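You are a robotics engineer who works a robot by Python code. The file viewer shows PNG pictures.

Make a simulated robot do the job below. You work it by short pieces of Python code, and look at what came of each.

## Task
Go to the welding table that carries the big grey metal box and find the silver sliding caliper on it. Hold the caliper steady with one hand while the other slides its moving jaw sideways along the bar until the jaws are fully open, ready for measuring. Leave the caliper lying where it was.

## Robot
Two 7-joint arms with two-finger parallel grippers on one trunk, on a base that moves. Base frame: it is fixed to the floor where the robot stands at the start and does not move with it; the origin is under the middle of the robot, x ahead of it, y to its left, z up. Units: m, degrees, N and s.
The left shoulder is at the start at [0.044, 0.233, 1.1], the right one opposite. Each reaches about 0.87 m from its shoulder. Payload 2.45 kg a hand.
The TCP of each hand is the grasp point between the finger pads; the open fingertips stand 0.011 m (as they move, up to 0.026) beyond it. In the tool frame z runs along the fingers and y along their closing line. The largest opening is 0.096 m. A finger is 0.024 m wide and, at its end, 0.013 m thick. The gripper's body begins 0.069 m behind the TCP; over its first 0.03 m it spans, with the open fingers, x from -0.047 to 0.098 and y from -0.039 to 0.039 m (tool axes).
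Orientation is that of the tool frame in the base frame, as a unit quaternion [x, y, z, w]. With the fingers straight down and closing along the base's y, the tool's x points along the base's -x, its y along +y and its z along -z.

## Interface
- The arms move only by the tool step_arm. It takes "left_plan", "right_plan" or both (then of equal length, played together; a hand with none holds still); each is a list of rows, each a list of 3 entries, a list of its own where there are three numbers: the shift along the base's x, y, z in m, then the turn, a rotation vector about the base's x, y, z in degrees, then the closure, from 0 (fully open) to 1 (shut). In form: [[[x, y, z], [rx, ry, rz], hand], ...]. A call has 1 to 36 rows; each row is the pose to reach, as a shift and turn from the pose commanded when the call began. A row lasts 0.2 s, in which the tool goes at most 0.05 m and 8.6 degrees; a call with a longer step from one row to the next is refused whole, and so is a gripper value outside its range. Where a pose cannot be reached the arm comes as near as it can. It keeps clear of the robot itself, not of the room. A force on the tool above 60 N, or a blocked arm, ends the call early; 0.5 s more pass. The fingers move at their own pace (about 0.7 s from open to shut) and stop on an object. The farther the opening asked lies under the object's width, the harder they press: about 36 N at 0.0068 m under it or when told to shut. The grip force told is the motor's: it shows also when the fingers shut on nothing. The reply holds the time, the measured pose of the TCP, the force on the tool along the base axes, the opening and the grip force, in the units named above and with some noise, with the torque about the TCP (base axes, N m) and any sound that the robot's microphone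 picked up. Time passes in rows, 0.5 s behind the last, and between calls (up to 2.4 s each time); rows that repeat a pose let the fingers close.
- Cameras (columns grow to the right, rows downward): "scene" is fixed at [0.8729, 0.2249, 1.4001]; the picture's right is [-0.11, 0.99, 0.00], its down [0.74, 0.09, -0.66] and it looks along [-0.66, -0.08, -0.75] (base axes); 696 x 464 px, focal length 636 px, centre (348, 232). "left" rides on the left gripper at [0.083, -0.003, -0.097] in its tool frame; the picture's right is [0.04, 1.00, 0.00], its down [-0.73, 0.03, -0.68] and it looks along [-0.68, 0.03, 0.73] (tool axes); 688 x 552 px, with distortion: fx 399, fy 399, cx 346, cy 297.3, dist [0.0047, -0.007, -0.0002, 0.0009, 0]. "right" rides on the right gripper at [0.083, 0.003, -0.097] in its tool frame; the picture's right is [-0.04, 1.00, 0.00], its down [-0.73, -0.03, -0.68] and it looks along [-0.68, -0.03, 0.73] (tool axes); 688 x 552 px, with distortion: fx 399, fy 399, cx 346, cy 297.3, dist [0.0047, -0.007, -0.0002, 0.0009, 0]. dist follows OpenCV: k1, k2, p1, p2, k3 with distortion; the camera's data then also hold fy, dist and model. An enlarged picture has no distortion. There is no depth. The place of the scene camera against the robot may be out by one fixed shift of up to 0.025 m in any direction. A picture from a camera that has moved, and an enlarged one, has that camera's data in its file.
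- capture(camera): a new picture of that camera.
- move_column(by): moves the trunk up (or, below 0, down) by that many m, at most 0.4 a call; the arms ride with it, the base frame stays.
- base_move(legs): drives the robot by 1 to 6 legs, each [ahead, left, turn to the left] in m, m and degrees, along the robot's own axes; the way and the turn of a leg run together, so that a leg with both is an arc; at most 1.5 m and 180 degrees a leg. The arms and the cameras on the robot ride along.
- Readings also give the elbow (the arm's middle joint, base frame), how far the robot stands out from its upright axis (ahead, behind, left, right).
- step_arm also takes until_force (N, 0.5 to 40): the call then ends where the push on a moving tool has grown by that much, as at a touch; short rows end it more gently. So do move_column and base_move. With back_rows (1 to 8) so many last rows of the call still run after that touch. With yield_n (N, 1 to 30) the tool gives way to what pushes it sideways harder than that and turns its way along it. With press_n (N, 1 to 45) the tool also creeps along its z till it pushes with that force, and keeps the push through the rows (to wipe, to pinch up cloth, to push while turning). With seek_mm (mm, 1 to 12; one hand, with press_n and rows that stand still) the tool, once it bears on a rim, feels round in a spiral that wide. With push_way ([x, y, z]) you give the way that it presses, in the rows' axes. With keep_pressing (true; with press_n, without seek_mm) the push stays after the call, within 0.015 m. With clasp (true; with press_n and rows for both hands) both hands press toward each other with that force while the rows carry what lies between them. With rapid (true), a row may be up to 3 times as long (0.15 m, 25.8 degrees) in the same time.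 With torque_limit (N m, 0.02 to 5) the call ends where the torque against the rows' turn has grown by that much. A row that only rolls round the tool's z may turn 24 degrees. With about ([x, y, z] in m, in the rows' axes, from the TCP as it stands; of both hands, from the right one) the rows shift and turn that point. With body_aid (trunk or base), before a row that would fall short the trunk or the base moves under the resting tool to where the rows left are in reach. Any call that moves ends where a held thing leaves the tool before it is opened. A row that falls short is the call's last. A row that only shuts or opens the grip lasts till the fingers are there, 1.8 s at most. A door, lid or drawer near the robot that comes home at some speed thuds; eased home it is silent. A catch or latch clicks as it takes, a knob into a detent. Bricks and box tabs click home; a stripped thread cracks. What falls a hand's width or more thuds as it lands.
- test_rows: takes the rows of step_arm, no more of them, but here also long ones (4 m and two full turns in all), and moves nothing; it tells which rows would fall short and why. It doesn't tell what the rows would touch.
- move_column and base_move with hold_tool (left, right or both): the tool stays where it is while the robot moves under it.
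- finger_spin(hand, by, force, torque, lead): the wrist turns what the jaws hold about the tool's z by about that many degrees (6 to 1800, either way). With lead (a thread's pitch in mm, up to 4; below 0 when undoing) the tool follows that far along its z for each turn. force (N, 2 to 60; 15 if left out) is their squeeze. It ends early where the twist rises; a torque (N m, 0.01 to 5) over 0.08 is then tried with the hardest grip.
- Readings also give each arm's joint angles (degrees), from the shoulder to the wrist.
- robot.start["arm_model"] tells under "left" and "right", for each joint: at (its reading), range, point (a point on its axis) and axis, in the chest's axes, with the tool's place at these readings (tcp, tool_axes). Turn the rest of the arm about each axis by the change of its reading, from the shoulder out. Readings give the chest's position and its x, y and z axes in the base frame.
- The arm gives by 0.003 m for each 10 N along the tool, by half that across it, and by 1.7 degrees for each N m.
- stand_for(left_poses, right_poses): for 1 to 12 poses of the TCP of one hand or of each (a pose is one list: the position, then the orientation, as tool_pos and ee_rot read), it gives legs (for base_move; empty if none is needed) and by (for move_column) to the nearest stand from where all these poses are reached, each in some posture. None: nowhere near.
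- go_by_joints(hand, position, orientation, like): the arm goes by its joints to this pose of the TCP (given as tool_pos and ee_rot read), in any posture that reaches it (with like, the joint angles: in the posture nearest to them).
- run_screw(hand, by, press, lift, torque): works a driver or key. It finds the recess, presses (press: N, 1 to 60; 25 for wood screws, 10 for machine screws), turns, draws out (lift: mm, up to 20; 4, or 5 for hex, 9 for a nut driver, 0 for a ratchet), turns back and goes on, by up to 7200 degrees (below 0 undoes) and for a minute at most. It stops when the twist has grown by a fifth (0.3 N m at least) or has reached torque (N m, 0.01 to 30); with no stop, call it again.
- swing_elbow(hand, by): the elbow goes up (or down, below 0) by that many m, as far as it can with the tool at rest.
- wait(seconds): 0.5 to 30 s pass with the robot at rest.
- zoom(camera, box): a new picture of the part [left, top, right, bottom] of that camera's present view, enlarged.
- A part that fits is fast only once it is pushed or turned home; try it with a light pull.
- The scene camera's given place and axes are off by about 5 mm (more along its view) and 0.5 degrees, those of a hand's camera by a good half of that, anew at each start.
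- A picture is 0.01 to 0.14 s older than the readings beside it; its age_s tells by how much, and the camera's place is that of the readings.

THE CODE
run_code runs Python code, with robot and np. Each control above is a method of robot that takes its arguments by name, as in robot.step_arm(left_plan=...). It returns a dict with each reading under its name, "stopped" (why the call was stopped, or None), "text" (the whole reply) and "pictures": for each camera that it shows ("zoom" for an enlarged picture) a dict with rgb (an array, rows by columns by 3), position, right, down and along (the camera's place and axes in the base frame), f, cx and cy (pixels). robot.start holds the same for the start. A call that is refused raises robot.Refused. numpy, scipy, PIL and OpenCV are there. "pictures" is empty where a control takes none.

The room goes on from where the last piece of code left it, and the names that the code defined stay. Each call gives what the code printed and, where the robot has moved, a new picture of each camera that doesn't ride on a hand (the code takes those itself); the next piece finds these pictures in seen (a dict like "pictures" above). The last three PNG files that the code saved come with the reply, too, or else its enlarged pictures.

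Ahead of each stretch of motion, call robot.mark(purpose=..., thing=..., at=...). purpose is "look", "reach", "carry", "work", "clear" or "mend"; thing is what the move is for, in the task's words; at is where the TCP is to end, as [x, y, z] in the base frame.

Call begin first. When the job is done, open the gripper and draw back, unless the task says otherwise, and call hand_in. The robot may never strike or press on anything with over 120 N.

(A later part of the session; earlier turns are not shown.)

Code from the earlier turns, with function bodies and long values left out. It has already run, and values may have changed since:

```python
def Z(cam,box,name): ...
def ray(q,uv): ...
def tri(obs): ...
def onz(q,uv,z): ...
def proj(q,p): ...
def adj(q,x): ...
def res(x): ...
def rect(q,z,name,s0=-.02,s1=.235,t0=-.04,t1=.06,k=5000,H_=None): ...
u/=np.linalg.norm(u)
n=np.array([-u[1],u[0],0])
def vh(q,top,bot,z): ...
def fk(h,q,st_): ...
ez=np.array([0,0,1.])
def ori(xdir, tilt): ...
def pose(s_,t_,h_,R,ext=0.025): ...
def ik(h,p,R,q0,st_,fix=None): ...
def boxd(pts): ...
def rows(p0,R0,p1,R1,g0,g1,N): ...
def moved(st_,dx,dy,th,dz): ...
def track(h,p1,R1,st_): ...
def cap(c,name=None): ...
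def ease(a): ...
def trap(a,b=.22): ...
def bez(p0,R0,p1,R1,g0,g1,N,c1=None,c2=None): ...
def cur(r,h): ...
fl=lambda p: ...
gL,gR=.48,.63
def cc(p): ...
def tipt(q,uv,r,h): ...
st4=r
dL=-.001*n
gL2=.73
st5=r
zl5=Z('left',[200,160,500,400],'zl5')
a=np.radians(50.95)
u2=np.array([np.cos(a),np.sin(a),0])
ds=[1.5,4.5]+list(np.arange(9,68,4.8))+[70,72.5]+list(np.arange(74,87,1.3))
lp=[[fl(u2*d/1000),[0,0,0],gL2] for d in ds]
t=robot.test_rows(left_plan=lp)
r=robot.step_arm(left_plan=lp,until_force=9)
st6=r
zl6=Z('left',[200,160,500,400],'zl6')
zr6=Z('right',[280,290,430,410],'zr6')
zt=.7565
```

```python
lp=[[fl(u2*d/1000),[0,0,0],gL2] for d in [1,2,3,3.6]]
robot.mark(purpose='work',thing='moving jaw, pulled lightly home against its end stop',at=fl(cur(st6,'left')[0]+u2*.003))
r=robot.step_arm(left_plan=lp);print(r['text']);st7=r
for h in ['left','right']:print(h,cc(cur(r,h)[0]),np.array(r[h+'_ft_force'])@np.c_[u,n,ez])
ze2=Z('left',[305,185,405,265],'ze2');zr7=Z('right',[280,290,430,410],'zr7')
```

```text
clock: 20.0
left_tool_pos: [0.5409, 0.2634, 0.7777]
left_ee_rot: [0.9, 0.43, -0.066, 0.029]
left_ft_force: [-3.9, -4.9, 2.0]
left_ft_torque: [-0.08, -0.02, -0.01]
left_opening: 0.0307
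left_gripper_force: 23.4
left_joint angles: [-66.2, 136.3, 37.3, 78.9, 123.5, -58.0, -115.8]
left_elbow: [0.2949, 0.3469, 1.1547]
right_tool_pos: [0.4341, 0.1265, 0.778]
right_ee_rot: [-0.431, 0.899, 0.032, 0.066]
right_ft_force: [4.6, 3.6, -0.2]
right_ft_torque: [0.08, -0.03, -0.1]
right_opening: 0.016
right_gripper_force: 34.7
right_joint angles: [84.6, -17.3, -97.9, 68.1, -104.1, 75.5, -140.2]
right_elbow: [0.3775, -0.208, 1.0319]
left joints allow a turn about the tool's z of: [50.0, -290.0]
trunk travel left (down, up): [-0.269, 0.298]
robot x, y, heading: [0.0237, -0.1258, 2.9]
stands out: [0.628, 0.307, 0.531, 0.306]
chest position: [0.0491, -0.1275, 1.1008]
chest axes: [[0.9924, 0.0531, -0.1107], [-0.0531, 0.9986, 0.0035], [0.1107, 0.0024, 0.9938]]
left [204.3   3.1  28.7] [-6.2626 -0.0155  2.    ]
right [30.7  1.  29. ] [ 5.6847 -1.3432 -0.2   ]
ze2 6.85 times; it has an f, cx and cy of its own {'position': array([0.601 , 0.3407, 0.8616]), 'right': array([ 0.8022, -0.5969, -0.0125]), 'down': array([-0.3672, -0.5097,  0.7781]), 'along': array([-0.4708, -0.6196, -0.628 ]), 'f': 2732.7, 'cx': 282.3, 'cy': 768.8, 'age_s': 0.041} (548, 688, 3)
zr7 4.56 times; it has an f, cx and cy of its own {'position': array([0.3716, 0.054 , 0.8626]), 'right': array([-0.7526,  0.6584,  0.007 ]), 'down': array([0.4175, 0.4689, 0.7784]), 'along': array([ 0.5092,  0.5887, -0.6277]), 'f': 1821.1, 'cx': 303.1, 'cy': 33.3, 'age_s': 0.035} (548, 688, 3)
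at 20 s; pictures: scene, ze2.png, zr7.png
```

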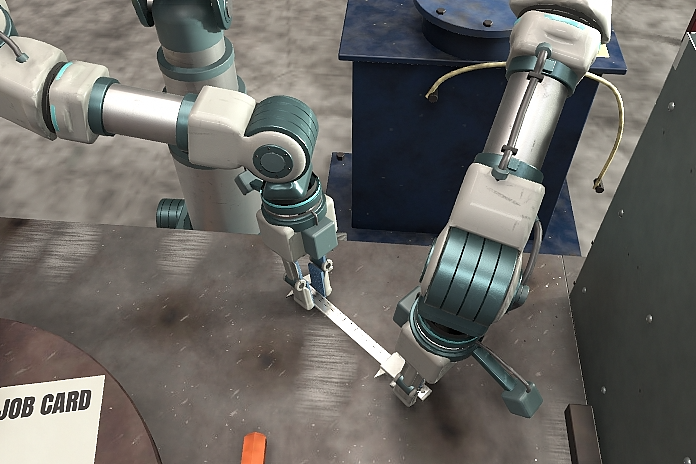

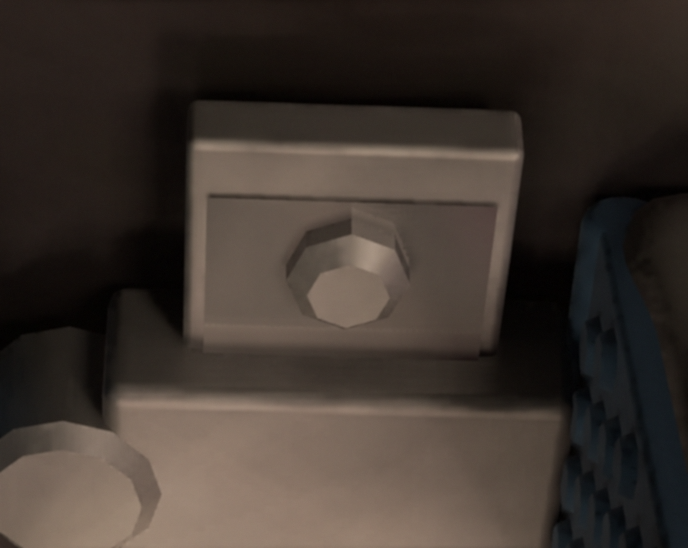

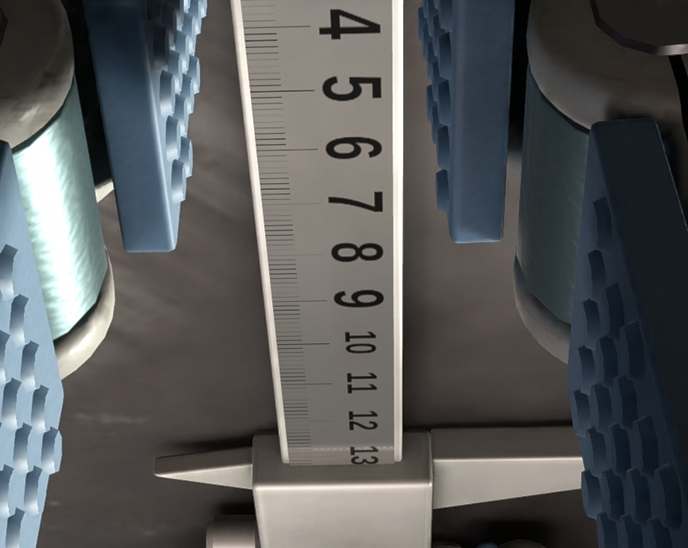

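```python
lp=[[fl(u2*d/1000),[0,0,0],gL2] for d in [1.3,2.6,3.8]]
robot.mark(purpose='work',thing='moving jaw, pulled lightly home against its end stop',at=fl(cur(st7,'left')[0]+u2*.002))
r=robot.step_arm(left_plan=lp);print(r['text']);st8=r
for h in ['left','right']:print(h,cc(cur(r,h)[0]),np.array(r[h+'_ft_force'])@np.c_[u,n,ez])
ze3=Z('left',[305,185,405,265],'ze3');zr8=Z('right',[280,290,430,410],'zr8')
```

```text
clock: 20.9
left_tool_pos: [0.5408, 0.265, 0.7779]
left_ee_rot: [0.9, 0.429, -0.07, 0.03]
left_ft_force: [-9.0, -10.0, 2.3]
left_ft_torque: [-0.18, 0.08, -0.04]
left_opening: 0.0307
left_gripper_force: 23.5
left_joint angles: [-66.8, 136.8, 37.1, 77.7, 124.6, -58.2, -116.9]
left_elbow: [0.2948, 0.3435, 1.1578]
right_tool_pos: [0.4358, 0.1283, 0.7779]
right_ee_rot: [-0.43, 0.9, 0.033, 0.068]
right_ft_force: [7.6, 9.4, -0.8]
right_ft_torque: [0.06, -0.02, -0.05]
right_opening: 0.016
right_gripper_force: 35.4
right_joint angles: [84.4, -17.5, -98.1, 67.5, -104.3, 75.2, -140.5]
right_elbow: [0.3791, -0.2046, 1.0332]
left joints allow a turn about the tool's z of: [50.0, -300.0]
trunk travel left (down, up): [-0.269, 0.298]
robot x, y, heading: [0.0237, -0.1258, 2.9]
stands out: [0.63, 0.307, 0.529, 0.306]
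chest position: [0.0489, -0.1269, 1.1044]
chest axes: [[0.9926, 0.0532, -0.1088], [-0.0531, 0.9986, 0.0036], [0.1088, 0.0022, 0.9941]]
left [205.5   4.2  28.9] [-13.4309   0.781    2.3   ]
right [33.2  0.8 28.9] [12.0878 -0.0626 -0.8   ]
ze3 6.85 times; it has an f, cx and cy of its own {'position': array([0.6028, 0.3418, 0.8622]), 'right': array([ 0.8007, -0.5988, -0.0126]), 'down': array([-0.3657, -0.5053,  0.7816]), 'along': array([-0.4745, -0.6213, -0.6236]), 'f': 2732.7, 'cx': 282.3, 'cy': 768.8, 'age_s': 0.028} (548, 688, 3)
zr8 4.56 times; it has an f, cx and cy of its own {'position': array([0.3738, 0.0545, 0.8615]), 'right': array([-0.7531,  0.6578,  0.008 ]), 'down': array([0.416 , 0.4667, 0.7805]), 'along': array([ 0.5097,  0.5912, -0.6251]), 'f': 1821.1, 'cx': 303.1, 'cy': 33.3, 'age_s': 0.022} (548, 688, 3)
at 21 s; pictures: scene, ze3.png, zr8.png
```

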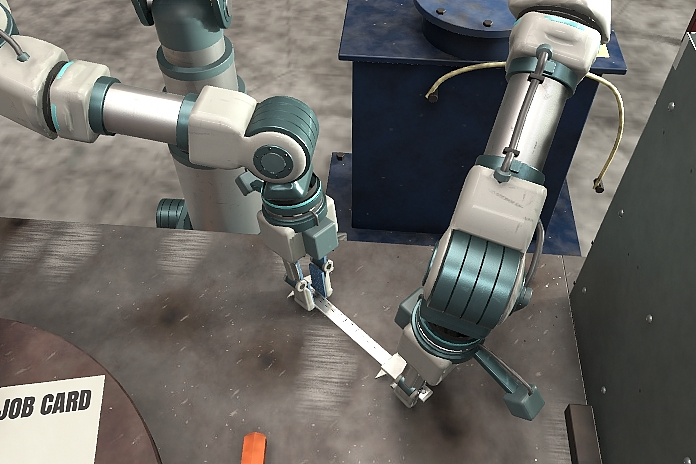

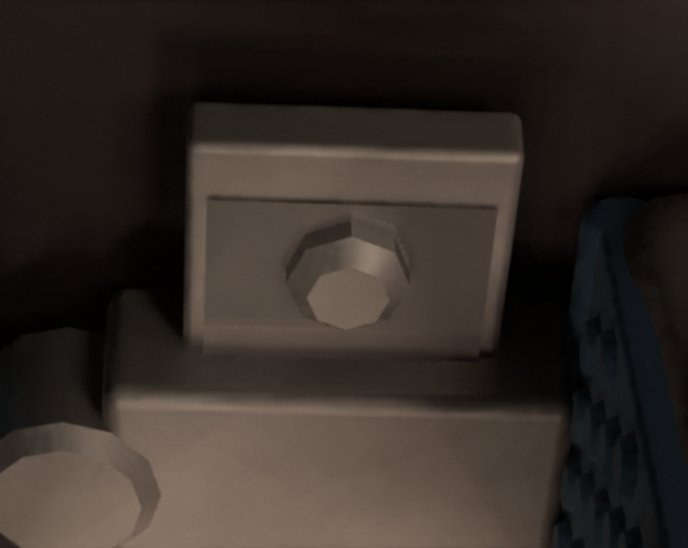

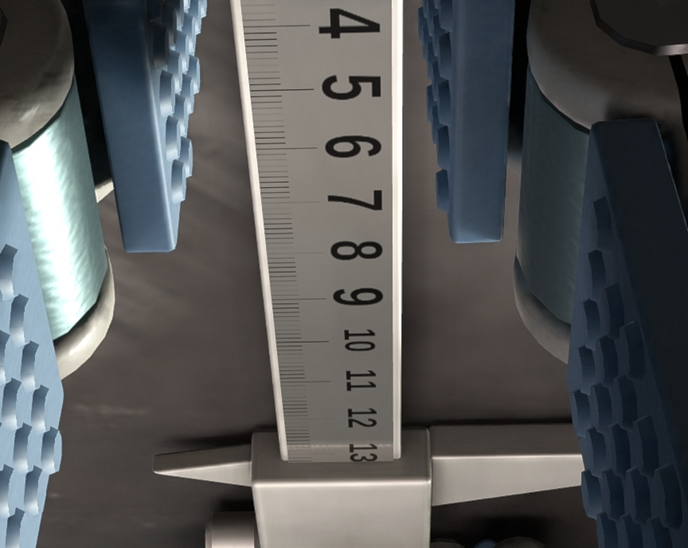

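```python
dl=[-3,-5.8,-5.8,-5.8,-5.8,-5.8];gl=[gL2,gL2,.66,.56,gL,gL];gr=[.9,.9,.9,.9,.78,gR];lz=[0,0,0,0,0,.002]
lp=[[fl(u2*d/1000+ez*z_),[0,0,0],g] for d,g,z_ in zip(dl,gl,lz)];rp=[[[0,0,0],[0,0,0],g] for g in gr]
robot.mark(purpose='clear',thing='caliper',at=fl(cur(st8,'left')[0]))
r=robot.step_arm(left_plan=lp,right_plan=rp);print(r['text']);st9=r
if r['left_opening']>.04 and r['right_opening']>.028 and not r['stopped']:
    N=8
    lp=[[fl(ez*.13*trap(i/N,.35)),[0,0,0],gL] for i in range(1,N+1)]
    rp=[[fl(ez*.13*trap(i/N,.35)+np.array([-.02,-.07,0])*max(0,trap(i/N,.35)-.15)**2/.85**2),[0,0,0],gR] for i in range(1,N+1)]
    t=robot.test_rows(left_plan=lp,right_plan=rp);print(t['text'])
    if t['text'].startswith('every row'):
        robot.mark(purpose='clear',thing='caliper',at=fl(cur(r,'left')[0]+ez*.13))
        r=robot.step_arm(left_plan=lp,right_plan=rp);print(r['text']);st10=r
        print(boxd(fk('left',r['left_joint angles'],r)[2]))
zs9=Z('scene',[270,255,450,405],'zs9');c9l=cap('left');c9r=cap('right')
```

```text
clock: 22.8
left_tool_pos: [0.5415, 0.2635, 0.7803]
left_ee_rot: [0.899, 0.433, -0.064, 0.029]
left_ft_force: [-0.1, -0.1, -0.4]
left_ft_torque: [0.0, -0.01, 0.0]
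left_opening: 0.0499
left_gripper_force: 0.1
left_joint angles: [-65.8, 136.4, 36.6, 79.3, 123.6, -57.4, -115.4]
left_elbow: [0.295, 0.3493, 1.1606]
right_tool_pos: [0.4334, 0.1258, 0.7782]
right_ee_rot: [-0.431, 0.899, 0.032, 0.065]
right_ft_force: [-0.5, -0.2, 0.6]
right_ft_torque: [-0.01, 0.03, 0.02]
right_opening: 0.0352
right_gripper_force: 0.1
right_joint angles: [84.5, -17.1, -98.1, 68.5, -104.2, 75.4, -140.1]
right_elbow: [0.3805, -0.2077, 1.0317]
left joints allow a turn about the tool's z of: [50.0, -290.0]
right joints allow a turn about the tool's z of: [330.0, -30.0]
trunk travel left (down, up): [-0.269, 0.298]
robot x, y, heading: [0.0237, -0.1258, 2.9]
stands out: [0.628, 0.307, 0.531, 0.306]
chest position: [0.0493, -0.1252, 1.103]
chest axes: [[0.9926, 0.0531, -0.1093], [-0.0531, 0.9986, 0.0032], [0.1094, 0.0027, 0.994]]
every row is in reach
clock: 24.8
left_tool_pos: [0.5404, 0.264, 0.91]
left_ee_rot: [0.899, 0.433, -0.064, 0.029]
left_ft_force: [0.9, -0.1, 0.4]
left_ft_torque: [0.0, -0.01, 0.01]
left_opening: 0.0499
left_gripper_force: 0.0
left_joint angles: [-49.3, 134.2, 36.3, 83.3, 126.3, -70.9, -113.9]
left_elbow: [0.2605, 0.357, 1.222]
right_tool_pos: [0.4151, 0.0556, 0.9067]
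right_ee_rot: [-0.431, 0.899, 0.032, 0.066]
right_ft_force: [0.3, -0.1, -0.4]
right_ft_torque: [-0.02, -0.04, -0.03]
right_opening: 0.0352
right_gripper_force: 0.0
right_joint angles: [96.7, -4.1, -88.4, 92.2, -95.8, 86.1, -131.7]
right_elbow: [0.4111, -0.2832, 1.1036]
left joints allow a turn about the tool's z of: [60.0, -290.0]
right joints allow a turn about the tool's z of: [310.0, -40.0]
trunk travel left (down, up): [-0.269, 0.298]
robot x, y, heading: [0.0236, -0.1258, 2.9]
stands out: [0.627, 0.307, 0.54, 0.296]
chest position: [0.0497, -0.1261, 1.1012]
chest axes: [[0.9923, 0.0532, -0.1117], [-0.0532, 0.9986, 0.0037], [0.1117, 0.0023, 0.9937]]
0.11764000266781635
zs9 3.09 times; it has an f, cx and cy of its own {'position': array([0.8729, 0.2249, 1.4001]), 'right': array([-0.1146,  0.9934,  0.    ]), 'down': array([ 0.7427,  0.0857, -0.6641]), 'along': array([-0.6597, -0.0761, -0.7476]), 'f': 1966.0, 'cx': 310.9, 'cy': -71.1, 'age_s': 0.03} (464, 696, 3)
at 25 s; pictures: scene, zs9.png, left.png, right.png
```

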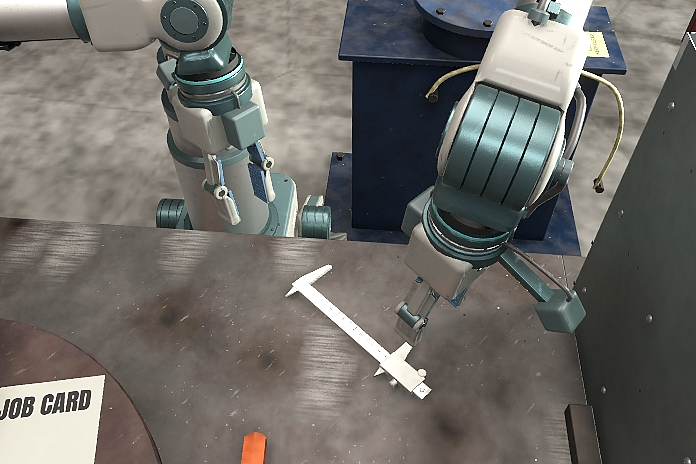

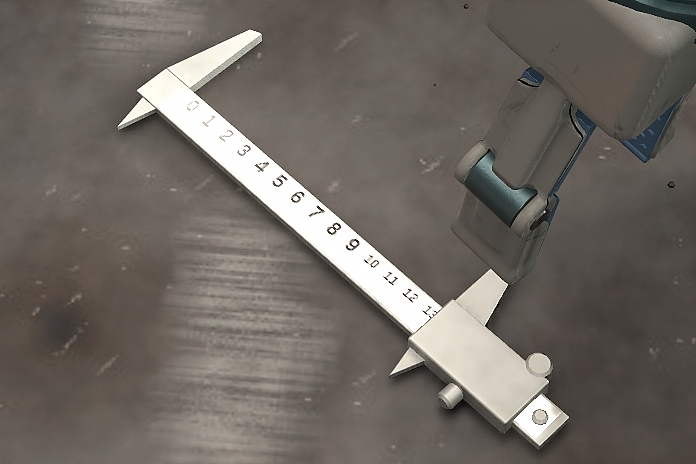

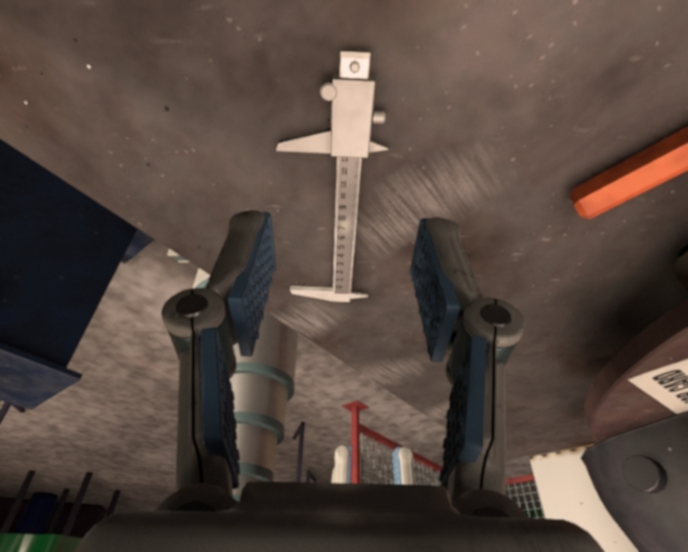

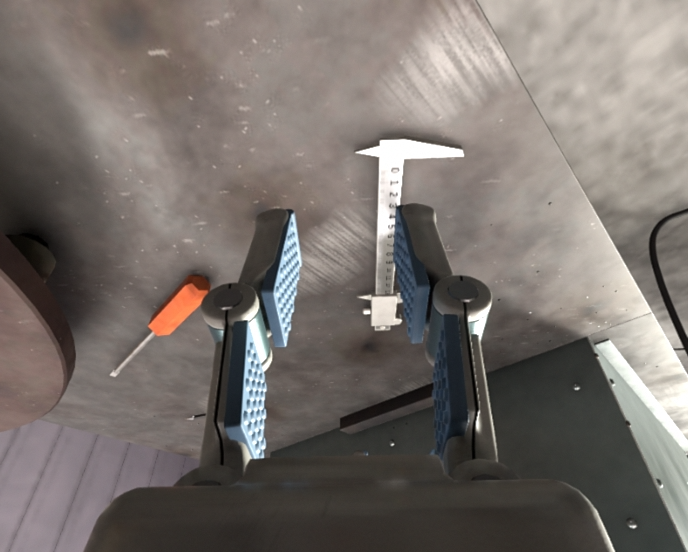

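Request:
hand_in()

```text
Handed in.
```

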